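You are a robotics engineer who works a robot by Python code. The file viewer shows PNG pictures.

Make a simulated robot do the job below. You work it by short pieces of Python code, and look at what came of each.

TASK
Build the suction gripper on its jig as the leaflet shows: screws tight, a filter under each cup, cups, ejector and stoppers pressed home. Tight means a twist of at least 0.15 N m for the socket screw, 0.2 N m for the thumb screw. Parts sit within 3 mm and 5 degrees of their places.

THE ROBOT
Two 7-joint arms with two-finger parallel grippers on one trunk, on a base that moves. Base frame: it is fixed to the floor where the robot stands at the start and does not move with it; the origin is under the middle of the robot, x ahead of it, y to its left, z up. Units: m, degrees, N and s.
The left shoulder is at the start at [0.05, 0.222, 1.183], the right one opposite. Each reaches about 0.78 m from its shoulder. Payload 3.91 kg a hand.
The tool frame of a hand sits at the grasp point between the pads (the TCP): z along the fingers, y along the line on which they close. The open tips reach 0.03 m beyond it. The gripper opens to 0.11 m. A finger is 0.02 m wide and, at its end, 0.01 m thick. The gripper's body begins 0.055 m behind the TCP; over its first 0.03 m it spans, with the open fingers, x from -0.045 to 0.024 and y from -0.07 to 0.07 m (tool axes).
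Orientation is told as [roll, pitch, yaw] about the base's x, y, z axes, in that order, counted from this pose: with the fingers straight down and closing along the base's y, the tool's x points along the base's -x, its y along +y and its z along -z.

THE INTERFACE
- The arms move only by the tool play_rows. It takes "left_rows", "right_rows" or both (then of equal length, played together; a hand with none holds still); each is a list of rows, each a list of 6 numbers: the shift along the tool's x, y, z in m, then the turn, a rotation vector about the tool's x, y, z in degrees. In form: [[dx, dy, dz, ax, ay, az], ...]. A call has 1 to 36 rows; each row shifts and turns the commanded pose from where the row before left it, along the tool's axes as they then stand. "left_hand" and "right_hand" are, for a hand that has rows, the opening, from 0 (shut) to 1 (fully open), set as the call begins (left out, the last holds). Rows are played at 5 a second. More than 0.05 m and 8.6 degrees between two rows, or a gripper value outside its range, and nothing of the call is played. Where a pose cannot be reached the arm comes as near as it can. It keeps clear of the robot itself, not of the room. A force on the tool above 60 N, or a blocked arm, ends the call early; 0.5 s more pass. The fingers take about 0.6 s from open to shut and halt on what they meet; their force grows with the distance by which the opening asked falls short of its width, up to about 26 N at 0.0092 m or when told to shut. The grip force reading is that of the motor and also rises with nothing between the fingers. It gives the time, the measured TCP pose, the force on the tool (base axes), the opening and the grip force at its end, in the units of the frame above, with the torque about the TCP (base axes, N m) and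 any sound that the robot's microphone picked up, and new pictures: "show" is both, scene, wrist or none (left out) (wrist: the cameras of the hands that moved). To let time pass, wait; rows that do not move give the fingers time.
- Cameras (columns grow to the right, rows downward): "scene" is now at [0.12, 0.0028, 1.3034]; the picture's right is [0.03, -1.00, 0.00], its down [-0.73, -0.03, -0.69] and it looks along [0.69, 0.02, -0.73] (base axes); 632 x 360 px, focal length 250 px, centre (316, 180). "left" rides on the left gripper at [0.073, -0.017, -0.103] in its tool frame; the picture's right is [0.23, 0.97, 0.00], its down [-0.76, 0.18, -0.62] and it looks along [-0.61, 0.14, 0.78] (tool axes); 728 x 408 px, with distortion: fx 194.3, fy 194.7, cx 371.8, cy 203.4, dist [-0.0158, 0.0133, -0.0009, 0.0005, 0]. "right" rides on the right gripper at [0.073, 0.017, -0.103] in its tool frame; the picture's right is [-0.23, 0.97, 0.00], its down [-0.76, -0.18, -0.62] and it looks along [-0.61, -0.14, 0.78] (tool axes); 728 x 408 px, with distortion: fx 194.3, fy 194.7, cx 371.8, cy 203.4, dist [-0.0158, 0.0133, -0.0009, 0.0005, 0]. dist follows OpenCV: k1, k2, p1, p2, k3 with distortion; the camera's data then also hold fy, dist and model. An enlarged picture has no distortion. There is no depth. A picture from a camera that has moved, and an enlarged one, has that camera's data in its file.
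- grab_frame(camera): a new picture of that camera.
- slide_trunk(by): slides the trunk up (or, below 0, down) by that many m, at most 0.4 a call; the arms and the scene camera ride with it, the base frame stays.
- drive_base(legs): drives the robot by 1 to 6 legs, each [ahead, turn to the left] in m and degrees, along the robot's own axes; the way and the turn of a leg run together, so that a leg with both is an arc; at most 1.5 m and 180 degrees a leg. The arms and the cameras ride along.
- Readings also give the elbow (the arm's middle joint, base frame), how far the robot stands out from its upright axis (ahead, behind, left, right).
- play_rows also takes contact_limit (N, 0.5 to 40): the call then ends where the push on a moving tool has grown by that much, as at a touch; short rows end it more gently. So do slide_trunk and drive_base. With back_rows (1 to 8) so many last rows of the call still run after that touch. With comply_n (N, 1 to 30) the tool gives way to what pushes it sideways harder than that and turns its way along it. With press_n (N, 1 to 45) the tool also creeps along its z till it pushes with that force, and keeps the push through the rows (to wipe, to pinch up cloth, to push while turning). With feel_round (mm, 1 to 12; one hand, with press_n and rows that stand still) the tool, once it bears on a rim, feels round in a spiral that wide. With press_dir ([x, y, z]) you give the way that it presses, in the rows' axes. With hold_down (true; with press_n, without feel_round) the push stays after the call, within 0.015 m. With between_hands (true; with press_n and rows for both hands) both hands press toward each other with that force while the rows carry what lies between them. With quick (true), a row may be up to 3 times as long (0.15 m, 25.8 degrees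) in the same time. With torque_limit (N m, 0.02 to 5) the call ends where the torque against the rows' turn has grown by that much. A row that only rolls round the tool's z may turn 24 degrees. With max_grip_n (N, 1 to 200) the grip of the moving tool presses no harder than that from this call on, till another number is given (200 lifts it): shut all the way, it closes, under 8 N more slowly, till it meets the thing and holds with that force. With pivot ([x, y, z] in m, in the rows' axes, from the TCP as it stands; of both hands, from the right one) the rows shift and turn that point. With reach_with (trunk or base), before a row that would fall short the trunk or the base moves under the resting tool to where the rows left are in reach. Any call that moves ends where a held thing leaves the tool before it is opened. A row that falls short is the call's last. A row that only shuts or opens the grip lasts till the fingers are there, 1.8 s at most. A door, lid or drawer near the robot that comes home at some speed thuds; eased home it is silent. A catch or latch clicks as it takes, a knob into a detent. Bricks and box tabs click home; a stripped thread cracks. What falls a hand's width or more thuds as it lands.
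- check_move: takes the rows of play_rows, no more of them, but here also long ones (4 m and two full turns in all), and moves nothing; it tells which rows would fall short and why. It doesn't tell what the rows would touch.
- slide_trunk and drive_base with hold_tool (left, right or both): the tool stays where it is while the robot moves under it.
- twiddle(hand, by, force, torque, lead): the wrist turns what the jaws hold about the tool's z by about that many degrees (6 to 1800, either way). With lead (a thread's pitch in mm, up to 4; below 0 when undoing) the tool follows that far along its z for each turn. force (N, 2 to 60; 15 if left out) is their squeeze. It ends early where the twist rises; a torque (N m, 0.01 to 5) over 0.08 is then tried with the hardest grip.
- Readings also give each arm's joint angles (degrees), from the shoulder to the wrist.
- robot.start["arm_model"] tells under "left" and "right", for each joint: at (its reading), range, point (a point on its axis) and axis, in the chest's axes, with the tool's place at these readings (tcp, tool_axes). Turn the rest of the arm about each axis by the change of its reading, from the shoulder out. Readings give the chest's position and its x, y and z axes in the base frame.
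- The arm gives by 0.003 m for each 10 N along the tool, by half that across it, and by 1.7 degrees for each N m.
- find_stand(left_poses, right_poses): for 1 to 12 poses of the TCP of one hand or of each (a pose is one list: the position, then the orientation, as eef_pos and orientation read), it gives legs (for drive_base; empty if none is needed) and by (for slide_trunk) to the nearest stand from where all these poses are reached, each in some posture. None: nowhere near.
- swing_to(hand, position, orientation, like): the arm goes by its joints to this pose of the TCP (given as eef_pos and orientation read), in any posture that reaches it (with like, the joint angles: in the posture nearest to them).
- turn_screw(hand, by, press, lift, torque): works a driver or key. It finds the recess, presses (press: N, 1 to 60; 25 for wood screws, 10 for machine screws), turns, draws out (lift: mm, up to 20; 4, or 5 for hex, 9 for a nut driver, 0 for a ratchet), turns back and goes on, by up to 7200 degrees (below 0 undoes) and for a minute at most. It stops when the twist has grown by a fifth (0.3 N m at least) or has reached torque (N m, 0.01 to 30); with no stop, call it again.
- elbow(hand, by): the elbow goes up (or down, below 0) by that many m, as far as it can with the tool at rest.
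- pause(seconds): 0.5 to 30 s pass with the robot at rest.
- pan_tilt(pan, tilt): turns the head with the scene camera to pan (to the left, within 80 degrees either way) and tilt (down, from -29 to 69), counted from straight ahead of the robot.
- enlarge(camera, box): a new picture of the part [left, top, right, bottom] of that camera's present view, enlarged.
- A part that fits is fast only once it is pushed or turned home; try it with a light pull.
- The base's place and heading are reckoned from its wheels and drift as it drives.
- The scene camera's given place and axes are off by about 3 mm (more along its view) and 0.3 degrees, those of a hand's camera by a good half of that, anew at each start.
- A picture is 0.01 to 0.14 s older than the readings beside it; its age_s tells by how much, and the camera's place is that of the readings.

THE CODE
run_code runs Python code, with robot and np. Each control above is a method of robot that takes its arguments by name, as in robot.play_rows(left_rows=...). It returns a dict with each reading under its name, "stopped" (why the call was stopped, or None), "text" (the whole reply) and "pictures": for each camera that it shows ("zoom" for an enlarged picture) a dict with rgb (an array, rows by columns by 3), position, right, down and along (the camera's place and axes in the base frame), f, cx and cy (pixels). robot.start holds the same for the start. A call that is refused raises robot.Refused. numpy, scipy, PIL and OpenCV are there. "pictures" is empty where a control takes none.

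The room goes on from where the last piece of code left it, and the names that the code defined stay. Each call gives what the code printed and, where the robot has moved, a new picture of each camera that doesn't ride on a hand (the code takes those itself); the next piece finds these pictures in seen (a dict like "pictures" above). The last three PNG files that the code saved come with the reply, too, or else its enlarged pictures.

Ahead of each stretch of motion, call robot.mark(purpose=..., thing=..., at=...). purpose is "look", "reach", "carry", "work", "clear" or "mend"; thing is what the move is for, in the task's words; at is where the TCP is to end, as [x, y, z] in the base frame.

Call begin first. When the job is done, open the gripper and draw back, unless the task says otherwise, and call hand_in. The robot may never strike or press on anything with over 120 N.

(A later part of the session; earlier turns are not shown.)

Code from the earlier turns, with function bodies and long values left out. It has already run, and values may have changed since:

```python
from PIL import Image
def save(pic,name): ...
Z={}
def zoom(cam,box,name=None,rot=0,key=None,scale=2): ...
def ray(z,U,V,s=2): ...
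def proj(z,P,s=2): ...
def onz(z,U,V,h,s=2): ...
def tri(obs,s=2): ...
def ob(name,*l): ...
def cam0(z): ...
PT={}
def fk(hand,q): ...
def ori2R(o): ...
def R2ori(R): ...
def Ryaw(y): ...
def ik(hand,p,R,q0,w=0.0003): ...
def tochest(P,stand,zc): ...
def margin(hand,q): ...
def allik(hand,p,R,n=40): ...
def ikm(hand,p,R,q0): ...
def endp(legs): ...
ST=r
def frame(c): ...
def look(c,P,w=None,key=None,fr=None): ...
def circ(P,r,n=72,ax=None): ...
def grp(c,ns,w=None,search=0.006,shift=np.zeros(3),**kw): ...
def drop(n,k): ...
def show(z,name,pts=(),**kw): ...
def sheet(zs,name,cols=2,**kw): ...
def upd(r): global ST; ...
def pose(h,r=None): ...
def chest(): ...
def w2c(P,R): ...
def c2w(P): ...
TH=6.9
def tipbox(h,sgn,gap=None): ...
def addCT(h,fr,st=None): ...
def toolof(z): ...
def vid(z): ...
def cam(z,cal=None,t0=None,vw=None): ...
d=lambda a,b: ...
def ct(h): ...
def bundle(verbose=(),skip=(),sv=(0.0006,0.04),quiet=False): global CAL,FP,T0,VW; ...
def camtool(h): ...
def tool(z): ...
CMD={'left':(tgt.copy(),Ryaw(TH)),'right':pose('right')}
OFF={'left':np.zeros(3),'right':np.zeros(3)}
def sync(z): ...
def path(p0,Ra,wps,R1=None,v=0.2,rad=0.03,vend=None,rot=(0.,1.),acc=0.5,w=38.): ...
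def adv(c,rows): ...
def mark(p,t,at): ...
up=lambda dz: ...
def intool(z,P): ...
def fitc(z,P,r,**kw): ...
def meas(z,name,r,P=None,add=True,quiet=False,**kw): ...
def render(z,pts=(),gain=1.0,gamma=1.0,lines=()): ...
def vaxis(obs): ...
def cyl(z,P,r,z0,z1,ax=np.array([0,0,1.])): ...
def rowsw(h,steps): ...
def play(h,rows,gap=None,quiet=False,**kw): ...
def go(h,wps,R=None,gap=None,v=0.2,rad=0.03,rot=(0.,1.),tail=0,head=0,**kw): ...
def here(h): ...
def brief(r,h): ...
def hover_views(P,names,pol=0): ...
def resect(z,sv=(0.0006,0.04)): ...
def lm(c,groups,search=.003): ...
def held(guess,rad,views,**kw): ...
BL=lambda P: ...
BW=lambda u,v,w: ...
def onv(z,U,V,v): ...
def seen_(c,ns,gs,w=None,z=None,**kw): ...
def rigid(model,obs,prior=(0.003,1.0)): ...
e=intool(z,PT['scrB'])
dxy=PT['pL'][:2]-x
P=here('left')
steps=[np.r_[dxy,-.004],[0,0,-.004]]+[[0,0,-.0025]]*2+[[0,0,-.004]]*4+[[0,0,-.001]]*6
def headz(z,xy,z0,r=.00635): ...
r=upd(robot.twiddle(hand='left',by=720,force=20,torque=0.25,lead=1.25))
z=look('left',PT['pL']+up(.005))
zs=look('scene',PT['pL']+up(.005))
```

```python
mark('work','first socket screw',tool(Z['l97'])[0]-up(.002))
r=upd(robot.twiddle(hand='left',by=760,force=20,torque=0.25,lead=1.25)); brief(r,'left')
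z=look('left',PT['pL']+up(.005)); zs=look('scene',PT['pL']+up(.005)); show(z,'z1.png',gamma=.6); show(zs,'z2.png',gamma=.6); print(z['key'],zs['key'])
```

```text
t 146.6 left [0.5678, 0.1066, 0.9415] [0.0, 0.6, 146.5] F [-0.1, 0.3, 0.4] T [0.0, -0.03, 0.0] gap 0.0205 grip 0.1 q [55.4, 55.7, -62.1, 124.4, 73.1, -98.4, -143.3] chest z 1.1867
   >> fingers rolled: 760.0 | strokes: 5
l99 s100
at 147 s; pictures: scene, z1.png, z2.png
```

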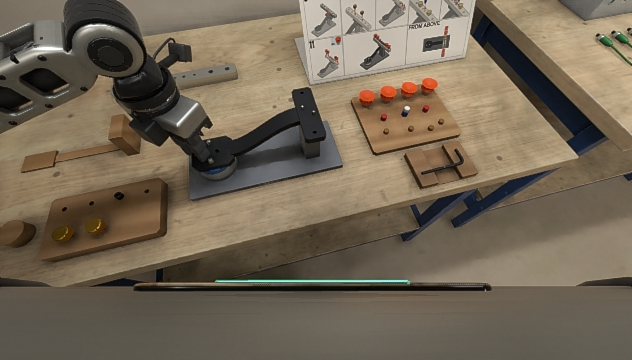

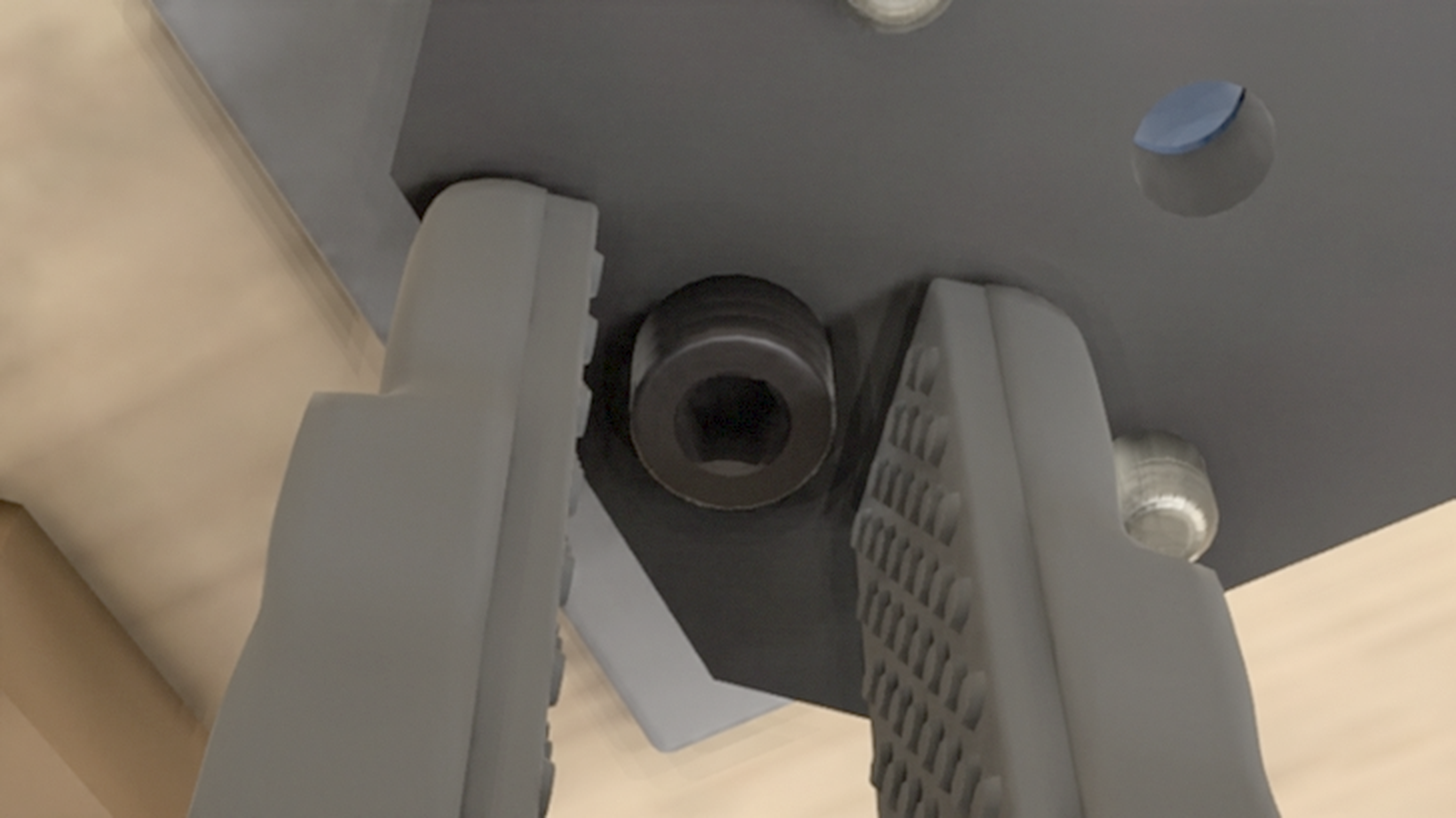

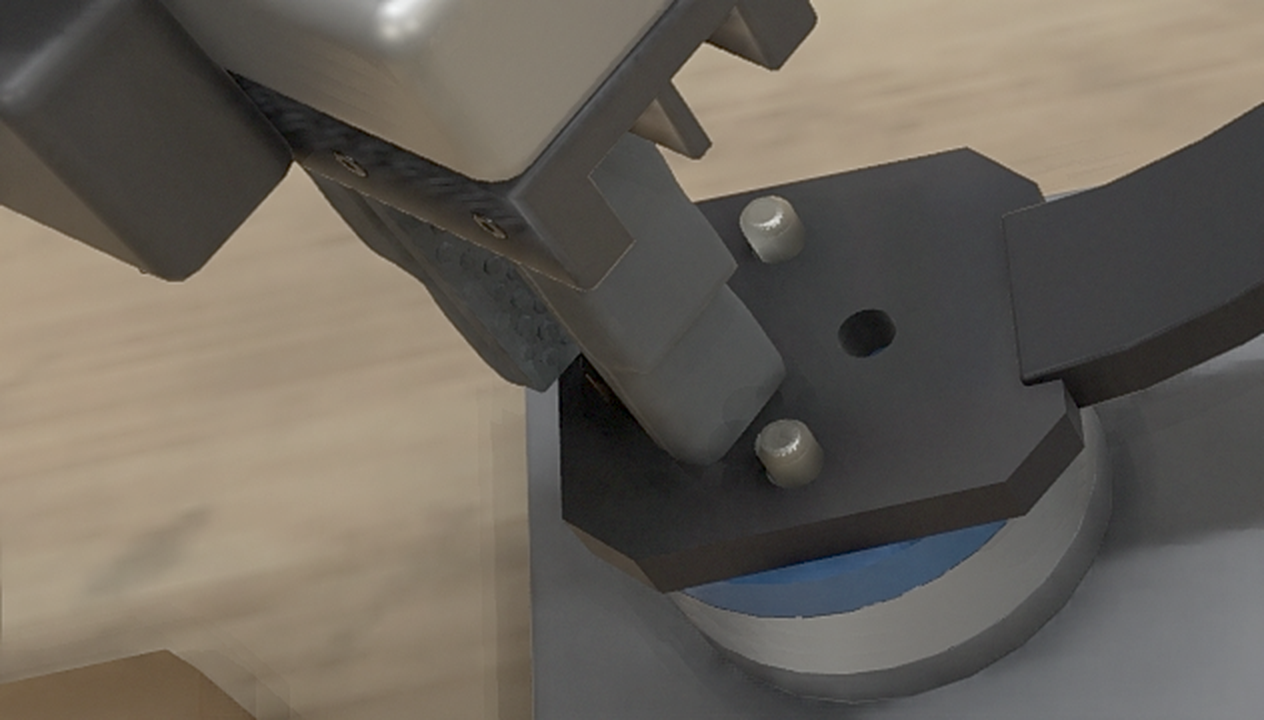

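```python
print(r['text'])
z=Z['l99']; meas(z,'pR',.0044,search=.002,pol=0,band=.0004)
a=lm('left',[['phB','phA']])
print(tool(z)[0],R2ori(tool(z)[1]))
ht=headz(z,PT['pL'][:2],PT['pL'][2]+.008); print('gap under head mm',(ht-.008-PT['pL'][2])*1000, 'head top in tool', intool(z,np.r_[PT['pL'][:2],ht])*1000)
print('before',intool(Z['l97'],np.r_[PT['pL'][:2],.9197])*1000)
show(z,'z1.png',gamma=.45,lines=[list(circ(PT['pL'],.0065))])
zr=look('right',PT['pL']+up(.005)); show(zr,'z2.png',gamma=.5)
```

```text
time_s: 146.6
left_eef_pos: [0.5678, 0.1066, 0.9415]
left_orientation: [0.0, 0.6, 146.5]
left_wrist_force: [-0.1, 0.3, 0.4]
left_mean force: [0.08, 0.0, -0.11]
left_ft_torque: [0.0, -0.03, 0.0]
left_finger_gap: 0.0205
left_grasp_force: 0.1
left_joint angles: [55.4, 55.7, -62.1, 124.4, 73.1, -98.4, -143.3]
left_elbow: [0.4516, 0.3686, 1.0912]
right_eef_pos: [0.5238, -0.2787, 1.1995]
right_orientation: [0.1, 0.0, -7.7]
right_wrist_force: [-0.2, -0.2, 0.5]
right_mean force: [-0.02, -0.02, -0.1]
right_ft_torque: [0.03, 0.0, 0.02]
right_finger_gap: 0.1101
right_grasp_force: 0.1
right_joint angles: [107.2, 43.8, -70.4, 108.1, -66.4, 114.9, -108.1]
right_elbow: [0.3969, -0.5033, 1.2633]
trunk travel left (down, up): [-0.429, 0.053]
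robot x, y, heading: [0.1866, -0.0542, -7.5]
stands out: [0.452, 0.293, 0.526, 0.482]
chest position: [0.1871, -0.0577, 1.1867]
chest axes: [[0.9911, -0.1328, 0.0], [0.1328, 0.9911, 0.0], [0.0, 0.0, 1.0]]
head pan, tilt: [0.0, 62.0]
stops so far: 1
fingers rolled: 760.0
strokes: 5
pR l99 d [ 0.07 -0.14] r 4.42 e 0.03 
phB l101 d [2.77 1.57] r 4.59 e 0.12 
phA l101 d [-0.56  0.3 ] r 4.33 e 0.07 
resect l101 3 pts, max res 23.0 [-0.01  0.05  0.32]
[0.5672 0.1062 0.9401] [  0.0584   0.7751 146.5797]
l99 head top z 0.9177 lateral 0.22 r 6.31 e 0.05
gap under head mm -0.28664260714494905 head top in tool [ 0.4533 -0.34   22.3827]
before [-0.0635 -0.2414 23.3575]
at 147 s; pictures: z1.png, z2.png
```

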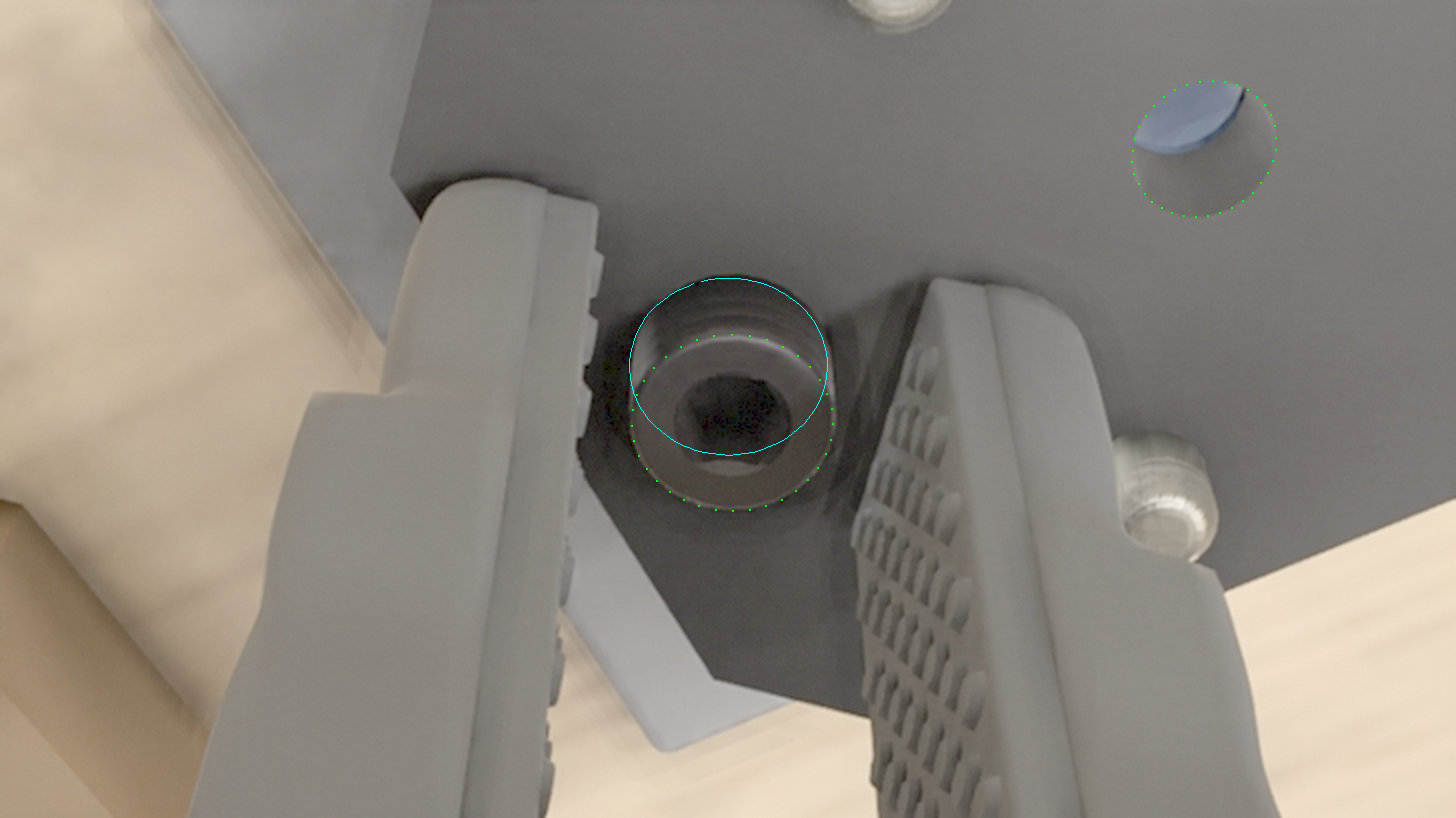

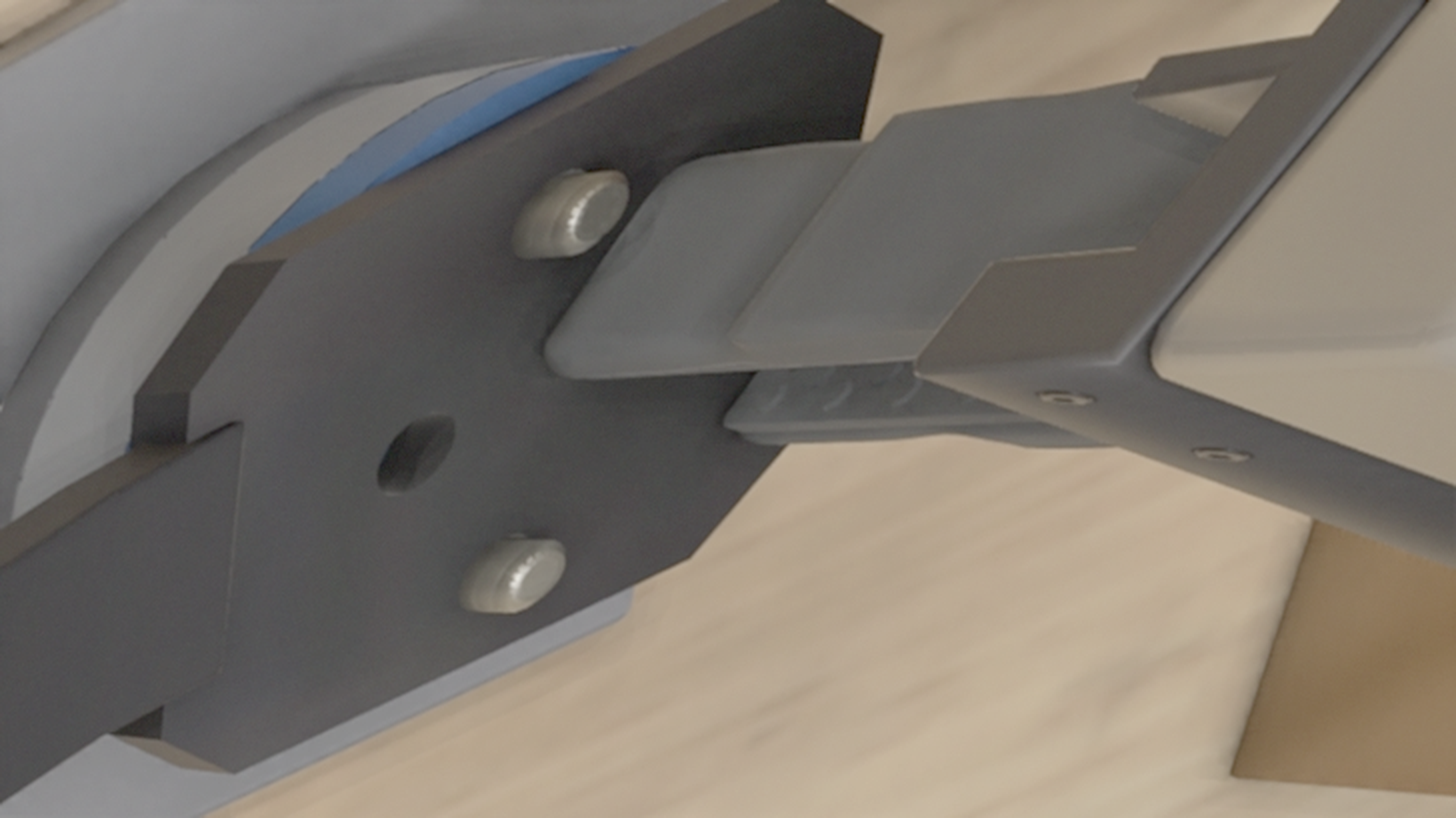

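```python
drop('phB','l101'); drop('phA','l101'); resect(z)
CMD['left']=(tool(z)[0],ori2R([0,0.5,146.7])); OFF['left']=np.zeros(3)
mark('work','first socket screw',here('left'))
play('left',[[0,0,-.0008/5,0,0,-20]]*5)
play('left',[[0]*6]*2,gap=0,max_grip_n=200)
z0=look('left',PT['pL']+up(.005))
r=play('left',[[0,0,0,0,0,3]]*12,torque_limit=0.22)
z1=look('left',PT['pL']+up(.005)); sheet([z0,z1],'z1.png',gamma=.5)
```

```text
resect l99 1 pts, max res 0.0 [-0.11  0.09  0.05]
t 148.1 left [0.5674, 0.1062, 0.942] [0.6, -0.1, -113.2] F [-0.2, 0.2, -0.4] T [-0.02, 0.0, -0.01] gap 0.0205 grip 0.2 q [48.3, 53.0, -53.4, 124.4, 70.4, -103.5, -44.4] chest z 1.1867
   >> left joints allow a turn about the tool's z of: [130.0, -220.0]
t 148.8 left [0.5676, 0.1058, 0.9421] [0.6, -0.1, -113.5] F [0.3, -0.5, 0.8] T [0.02, -0.01, 0.04] gap 0.0115 grip 26.8 q [48.4, 53.0, -53.5, 124.4, 70.4, -103.4, -44.8] chest z 1.1867
   >> left joints allow a turn about the tool's z of: [130.0, -220.0]
t 151.9 left [0.5675, 0.1061, 0.9421] [0.3, 0.4, -149.3] F [0.0, -0.8, 0.9] T [-0.03, 0.01, 0.08] gap 0.0121 grip 26.1 q [51.0, 54.0, -56.7, 124.4, 71.4, -101.8, -79.9] chest z 1.1867
   >> left joints allow a turn about the tool's z of: [90.0, -250.0]
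at 152 s; pictures: scene, z1.png
```

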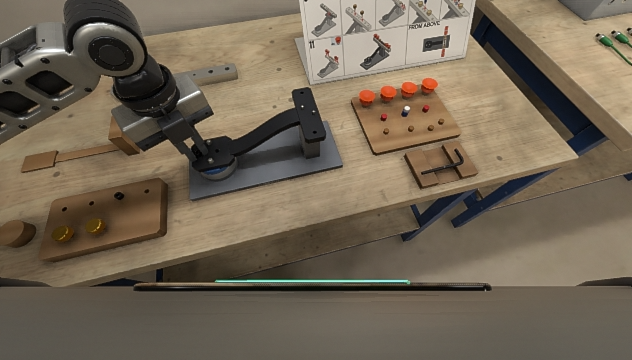

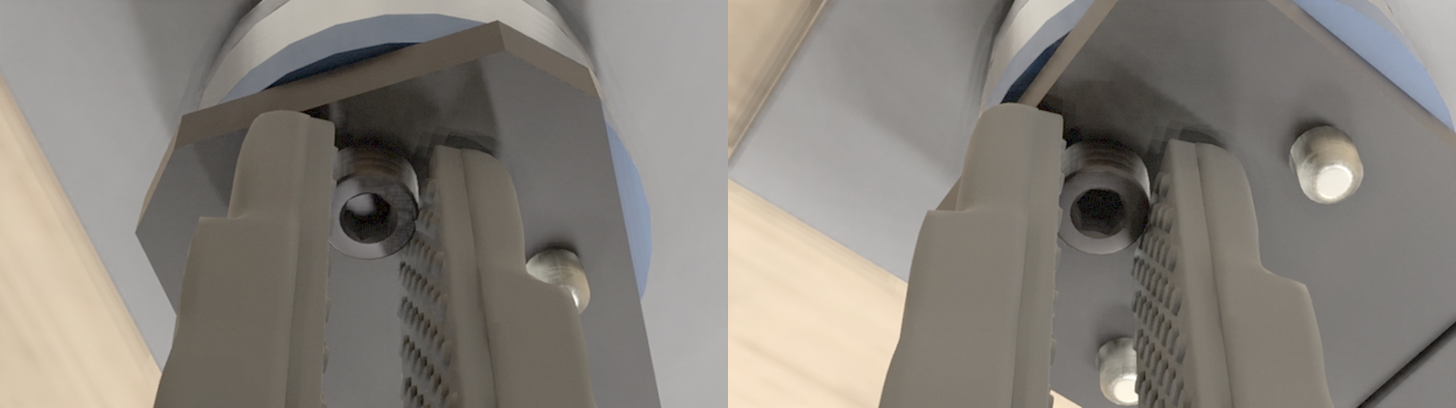

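```python
CMD['left']=(CMD['left'][0],pose('left')[1])
P=here('left'); G=PT['scrA']+up(.030-.0060)
mark('clear','first socket screw',P+up(.03)); play('left',[[0]*6],gap=.022,quiet=True)
mark('reach','second socket screw',G)
def go(h,wps,R=None,gap=None,v=0.2,rad=0.03,rot=(0.,1.),tail=0,head=0,w=38.,**kw):
    if isinstance(R,(int,float)): R=Ryaw(R)
    rows=[[0]*6]*head+path(CMD[h][0],CMD[h][1],[np.array(p,float)-OFF[h] for p in wps],R,v=v,rad=rad,rot=rot,w=w)+[[0]*6]*tail
    return play(h,rows,gap,**kw)
go('left',[P+up(.04),np.r_[G[:2],P[2]+.02],G+up(.001)],R=TH,rad=[.02,.03],rot=(.08,.85),w=42)
z=look('left',PT['scrA']); Q,rr,_=fitc(z,PT['scrA']-up(.0003),.0064,pol=0,search=.003,band=.0004); print(Q-PT['scrA'],rr); ob('scrA',(z['key'],*proj(z,Q+up(.0003))))
a=lm('left',[['phB'],['phA']]); sync(z); e=intool(z,PT['scrA']); print(e*1000)
show(z,'z1.png',gamma=.6)
```

```text
t 157.5 left [0.5206, 0.256, 0.9074] [0.1, -0.1, 6.6] F [-0.1, 0.0, 0.0] T [0.0, 0.0, -0.01] gap 0.022 grip 0.1 q [37.7, 90.1, -58.0, 129.1, 76.9, -74.4, 55.1] chest z 1.1862
   >> left joints allow a turn about the tool's z of: [220.0, -110.0]
[-0.0006  0.0011 -0.0003] 0.006357272438925302
phB l106 d [-0.66  1.21] r 4.52 e 0.01 
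phA l107 d [-0.69  1.36] r 4.51 e 0.02 
resect l107 3 pts, max res 0.3 [-1.21  0.09  0.48]
tool [0.5217 0.2552 0.9084] [0.08 0.08 6.65] off mm [ 1.63 -0.27  0.92] cmd ori [0.  0.  6.9]
[ 1.559   0.4148 25.9245]
at 157 s; pictures: scene, z1.png
```

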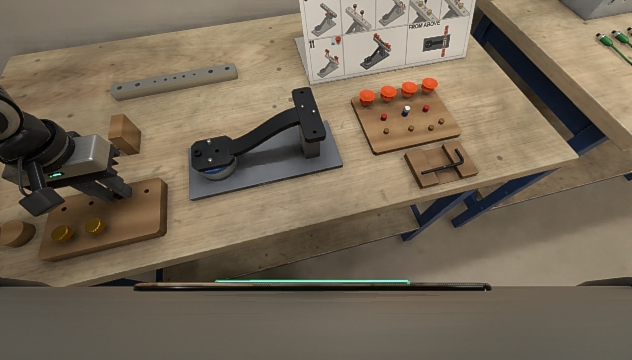

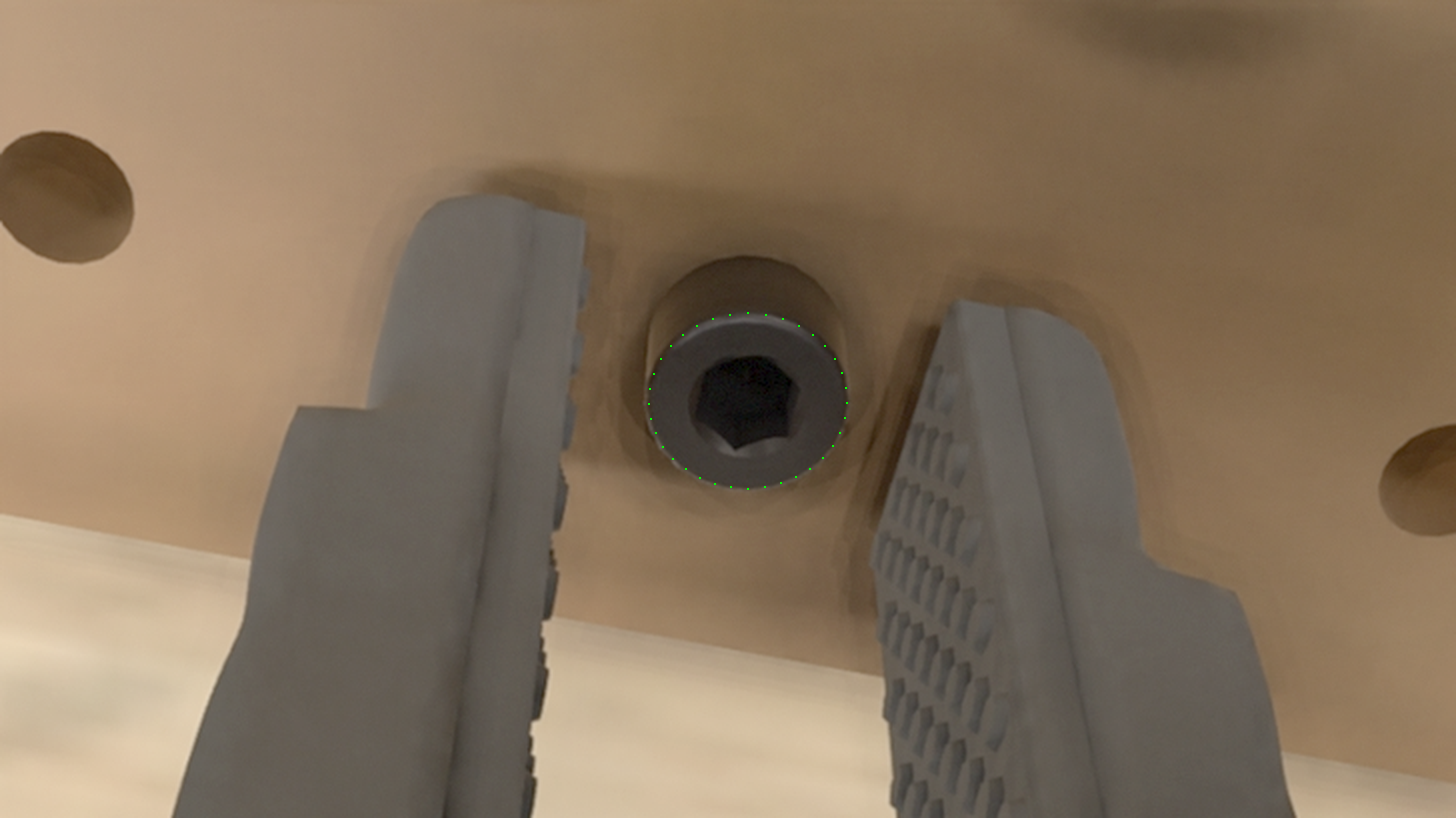

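```python
play('left',[[float(e[0]),float(e[1]),.0016,0,0,0]],quiet=True); ez=e[2]-.0016
play('left',[[0]*6],gap=0)
P=here('left'); H=PT['pR']+up(.009+.024+.008+ez)
mark('carry','second socket screw',H)
go('left',[P+up(.078),np.r_[H[:2],P[2]+.078],H],v=.17,rad=[.04,.01],R=TH+.2)
z,zs,zr=hover_views(PT['pR']+up(.005),None)
for zz in (z,zs,zr):
    meas(zz,'pR',.0044,search=.002,pol=0,band=.0004); resect(zz)
sync(z)
show(z,'z1.png',gamma=.6);show(zs,'z2.png',gamma=.6);show(zr,'z3.png',gamma=.6); print(z['key'],zs['key'],zr['key'])
```

```text
t 158.7 left [0.5181, 0.2568, 0.9066] [-0.2, 0.0, 6.6] F [-0.3, -0.3, 0.8] T [0.01, 0.04, -0.01] gap 0.0115 grip 26.3 q [37.4, 90.5, -58.3, 129.3, 76.9, -73.5, 55.0] chest z 1.1862
   >> left joints allow a turn about the tool's z of: [220.0, -110.0]
t 161.8 left [0.5701, 0.0732, 0.9747] [-0.3, 0.0, 6.6] F [-0.1, -0.6, -0.2] T [-0.02, 0.03, 0.01] gap 0.0115 grip 26.0 q [62.6, 49.0, -63.5, 122.8, 77.7, -103.3, 82.3] chest z 1.1905
   >> left joints allow a turn about the tool's z of: [250.0, -90.0]
pR l108 d [0.11 0.78] r 4.50 e 0.02 
resect l108 1 pts, max res 0.2 [-0.65 -0.3  -0.08]
pR s109 d [-0.07 -0.17] r 4.20 e 0.10 
resect s109 1 pts, max res 0.0 [-0.11 -0.02 -0.04]
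pR r110 d [-0.23 -0.09] r 4.32 e 0.04 
resect r110 5 pts, max res 1.9 [0.04 0.04 0.12]
tool [0.5708 0.0741 0.9752] [-0.2   0.1   6.55] off mm [0.45 0.5  0.75] cmd ori [0.  0.  7.1]
l108 s109 r110
at 162 s; pictures: scene, z1.png, z2.png, z3.png
```

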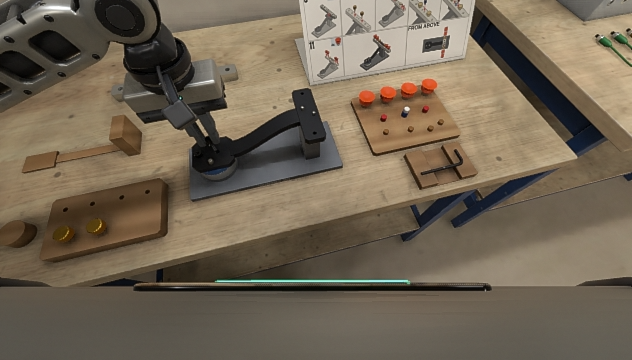

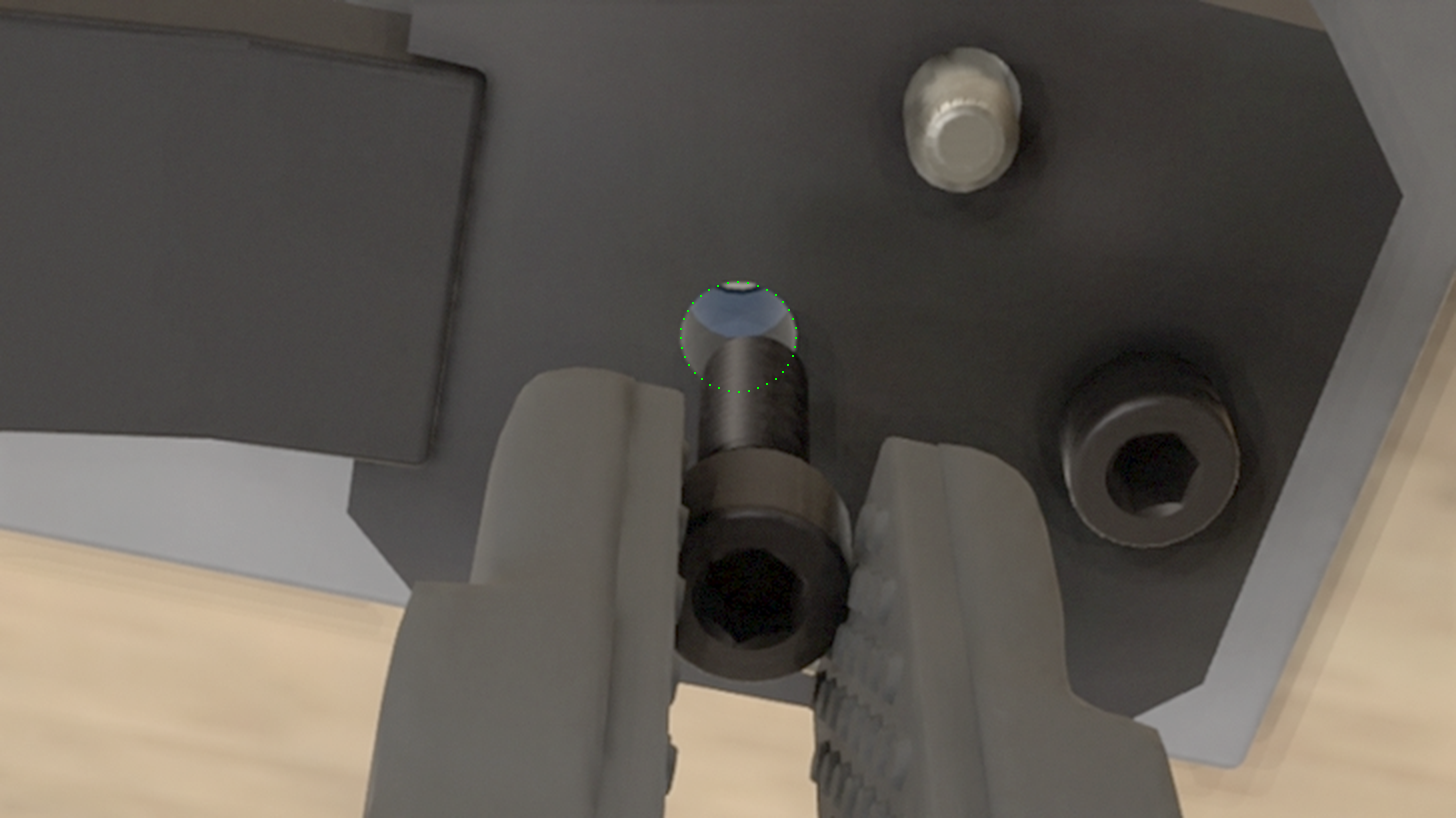

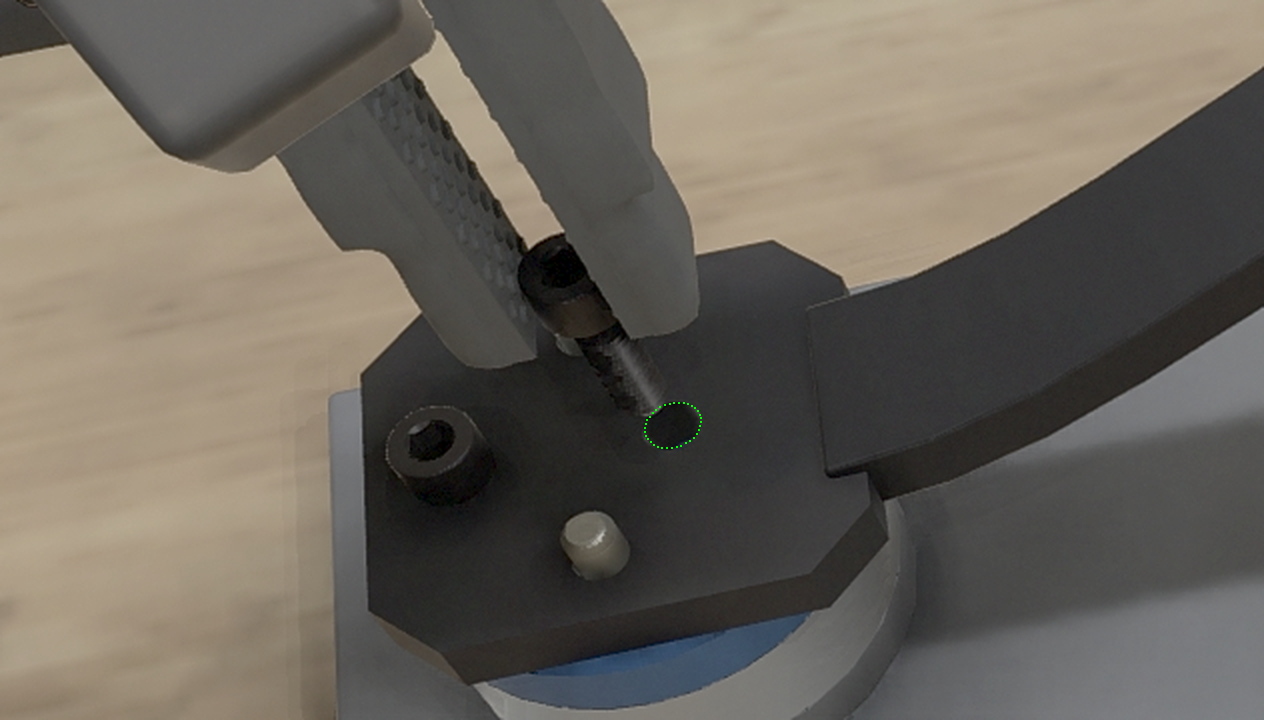

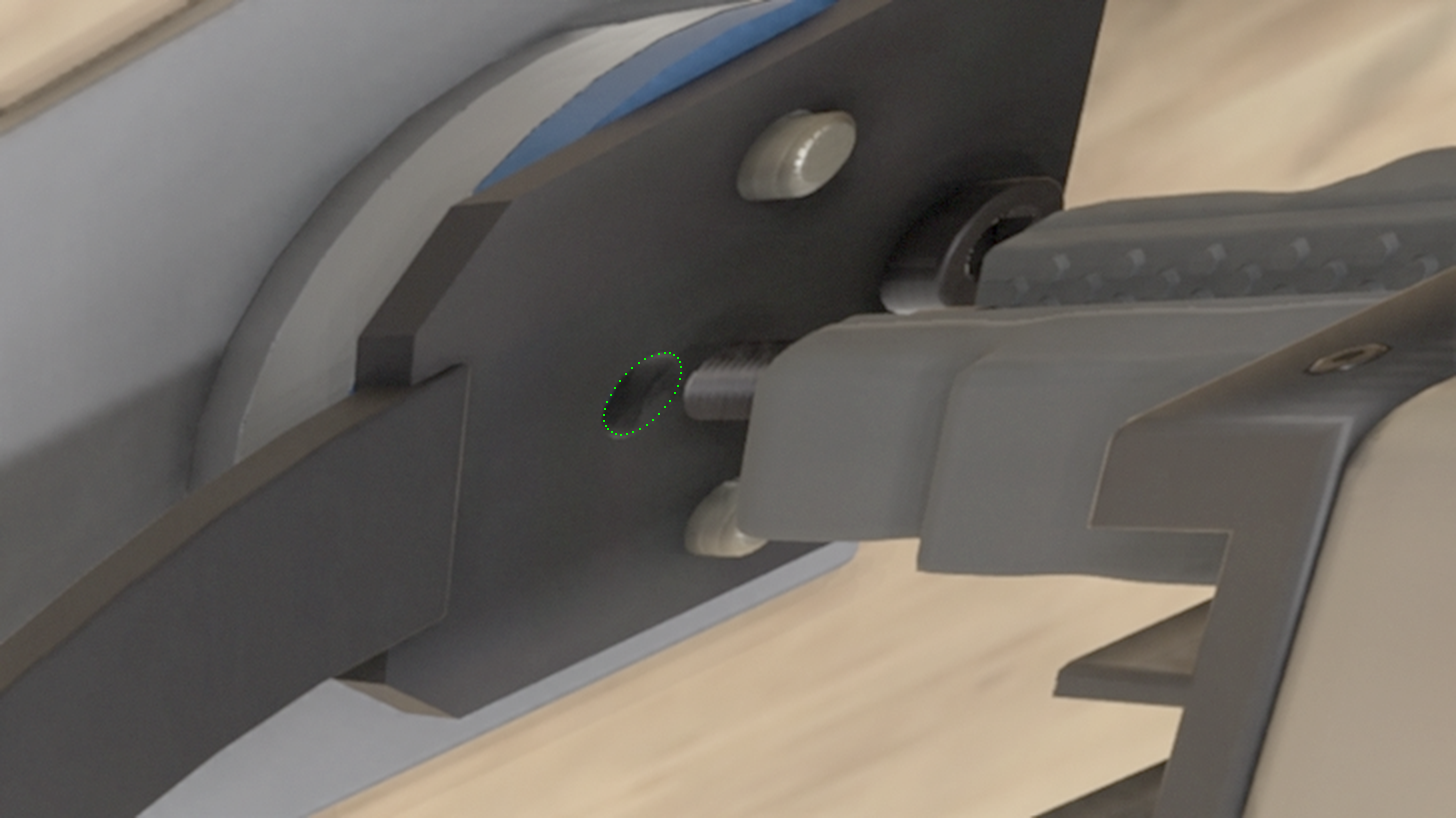

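```python
x,res=vaxis([('l108',754,400),('r110',735,381),('s109',629,373)]); dxy=PT['pR'][:2]-x; print(x,res,'to hole',dxy*1000,intool(z,np.r_[x,.92])*1000)
assert np.linalg.norm(dxy)<.002 and np.abs(res).max()<.3
P=here('left'); mark('carry','second socket screw',P+np.r_[dxy,-.029])
steps=[np.r_[dxy,-.003],[0,0,-.003]]+[[0,0,-.0025]]*2+[[0,0,-.0038]]*4+[[0,0,-.001]]*6
r=play('left',rowsw('left',steps),contact_limit=4)
dn=P[2]-r['left_eef_pos'][2]; print('went down',dn*1000,'gap under head',(r['left_eef_pos'][2]-ez-.008-PT['pR'][2])*1000)
assert dn>.026
mark('work','second socket screw',here('left')-up(.0007))
n=10; r=play('left',[[0,0,.00125*19/360+.00003,0,0,19]]*n,torque_limit=0.15)
z=look('left',PT['pR']+up(.005)); zs=look('scene',PT['pR']+up(.005)); show(z,'z1.png',gamma=.6); show(zs,'z2.png',gamma=.6); print(z['key'],zs['key'])
```

```text
[0.5708 0.0743] [ 0.04  0.01 -0.04] to hole [ 1.1347 -0.9495] [-0.1747  0.3626 55.1868]
t 165.1 left [0.5714, 0.0733, 0.9451] [-0.2, 0.0, 6.5] F [-0.5, 0.2, 0.9] T [0.03, 0.0, -0.02] gap 0.0115 grip 25.5 q [59.4, 49.0, -65.6, 121.6, 73.4, -100.3, 81.0] chest z 1.1904
   >> left joints allow a turn about the tool's z of: [250.0, -90.0] | stopped in row 14 (left hand): the force on the tool changed by as much as was asked; the commanded pose now lies on the row's line, as far along as the tool got
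went down 30.0878959016988 gap under head 2.7444421548863396
t 167.5 left [0.5729, 0.0731, 0.945] [0.2, 0.4, 177.0] F [2.0, 2.4, 0.5] T [0.03, -0.08, -0.03] gap 0.0115 grip 26.6 q [70.0, 51.1, -78.3, 121.6, 77.1, -92.9, -106.5] chest z 1.1889
   >> left joints allow a turn about the tool's z of: [60.0, -280.0]
l111 s112
at 167 s; pictures: scene, z1.png, z2.png
```

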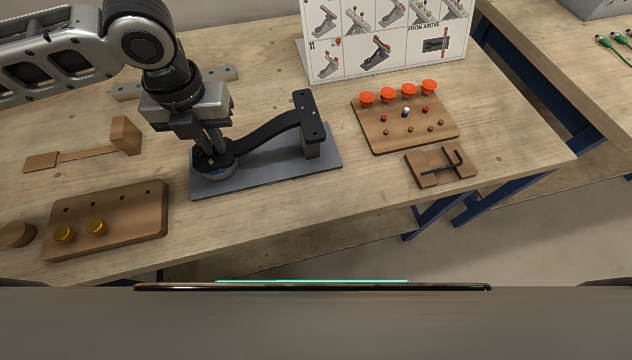

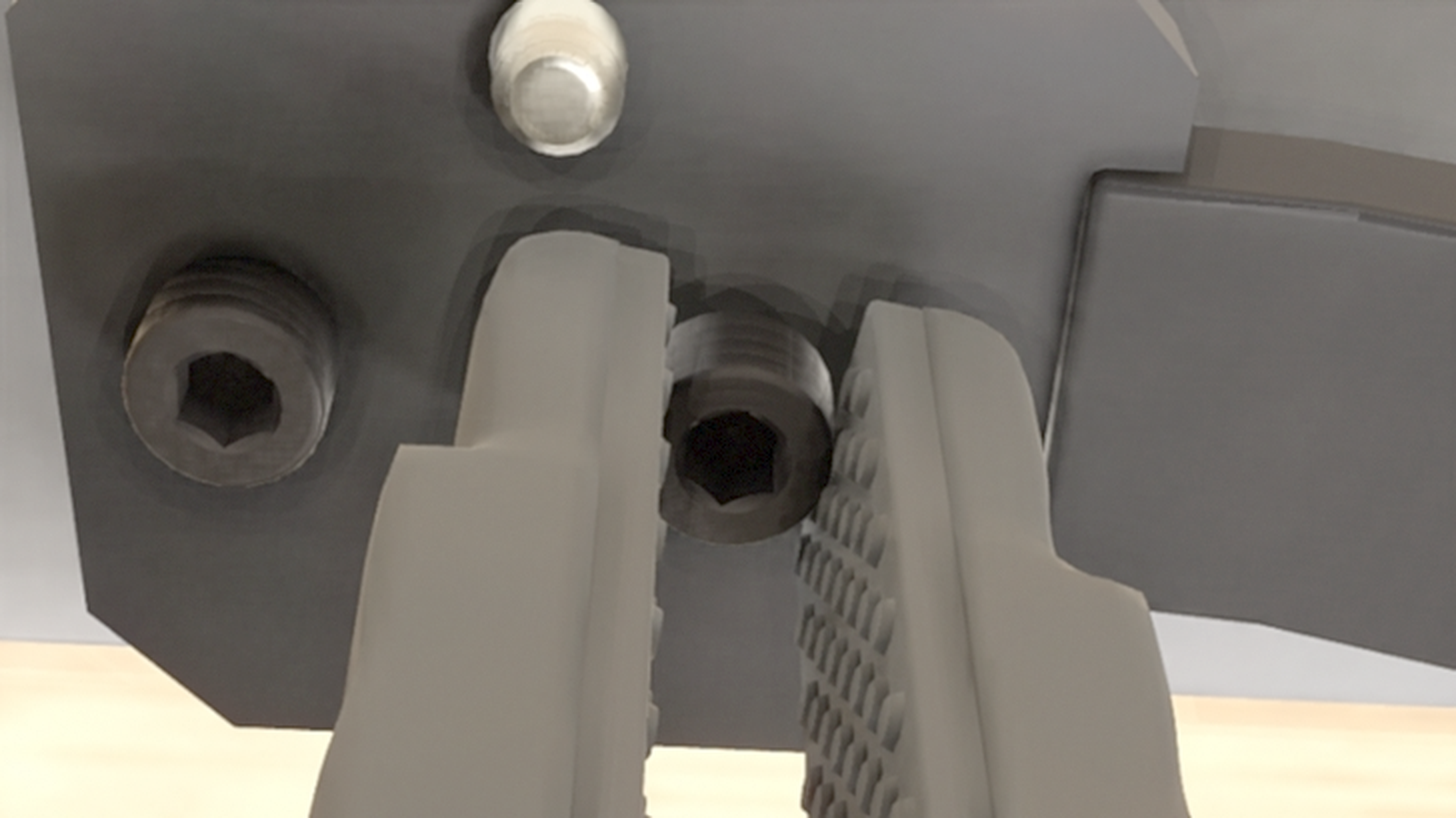

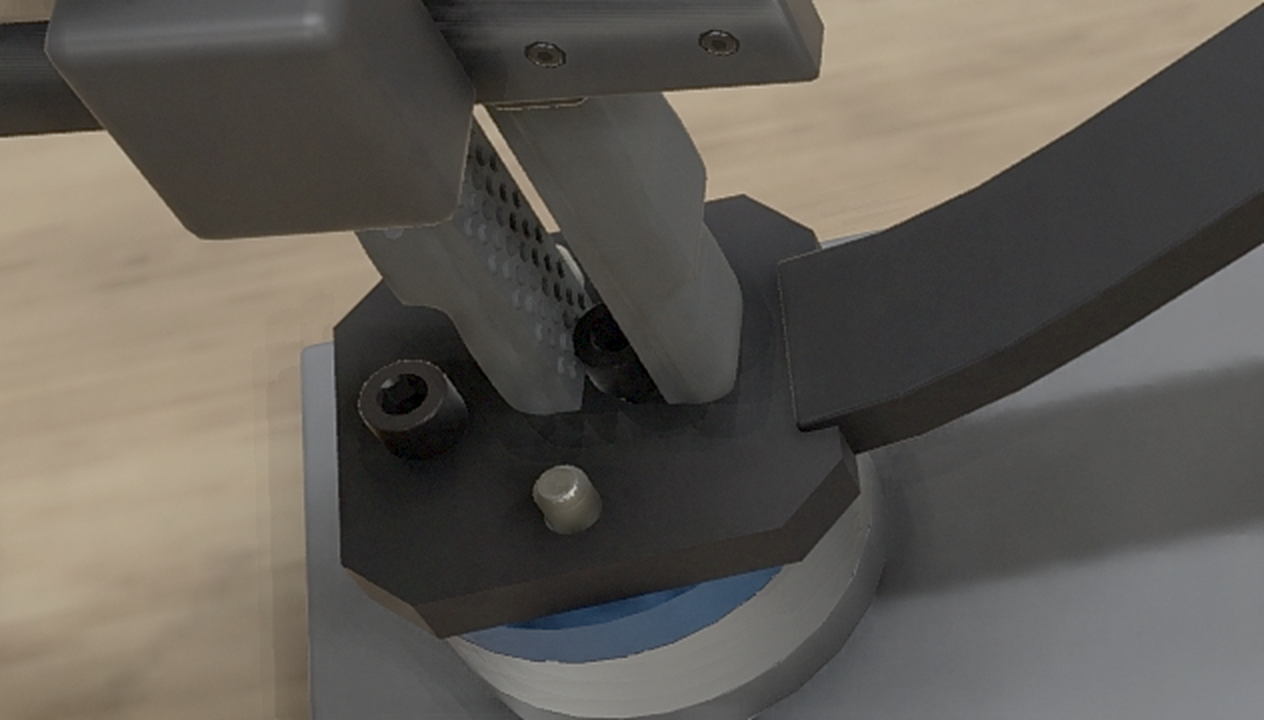

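```python
c=lm('right',[['cup1','cup2'],['cup3','cup4']]); b=lm('scene',[['cup1','cup2'],['cup3','cup4'],['jhN']])
KC=PT['key6']+[.008,0,-.003]
zr=look('right',KC,w=.2); zs=look('scene',KC,w=.17); show(zr,'z1.png',[PT['key6'],PT['keytip']],gamma=.6); show(zs,'z2.png',[PT['key6'],PT['keytip']],gamma=.6); print(zr['key'],zs['key'],PT['key6'],PT['keytip'])
P,R=pose('right'); g=ST['right_finger_gap']/2; ims=[]
for sg in (1,-1):
    z=look('right',P+R@[0,sg*g,.022],w=.07); ims.append(render(z,gamma=.55)); print(z['key'],g*2)
S=Image.new('RGB',(1456,1636)); S.paste(ims[0],(0,0)); S.paste(ims[1],(0,818)); S.save('z3.png')
```

```text
cup1 r113 d [-0.19 -0.12] r 17.45 e 0.05 
cup2 r113 d [-0.2 -0.1] r 17.46 e 0.04 
cup3 r114 d [-0.18 -0.08] r 17.48 e 0.05 
cup4 r114 d [-0.29 -0.02] r 17.45 e 0.07 
resect r114 4 pts, max res 0.3 [ 0.11  0.11 -0.07]
cup1 s115 d [-0.12  0.06] r 17.38 e 0.04 
cup2 s115 d [-0.12  0.13] r 17.40 e 0.05 
cup3 s116 d [-0.14  0.18] r 17.40 e 0.06 
cup4 s116 d [-0.16  0.27] r 17.37 e 0.08 
jhN s117 d [-0.16 -0.06] r 3.08 e 0.03 
resect s117 5 pts, max res 0.3 [-0.11 -0.04 -0.26]
r118 s119 [ 0.5044 -0.352   0.8701] [ 0.4983 -0.3061  0.8662]
r120 0.1101
r121 0.1101
at 167 s; pictures: z1.png, z2.png, z3.png
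```

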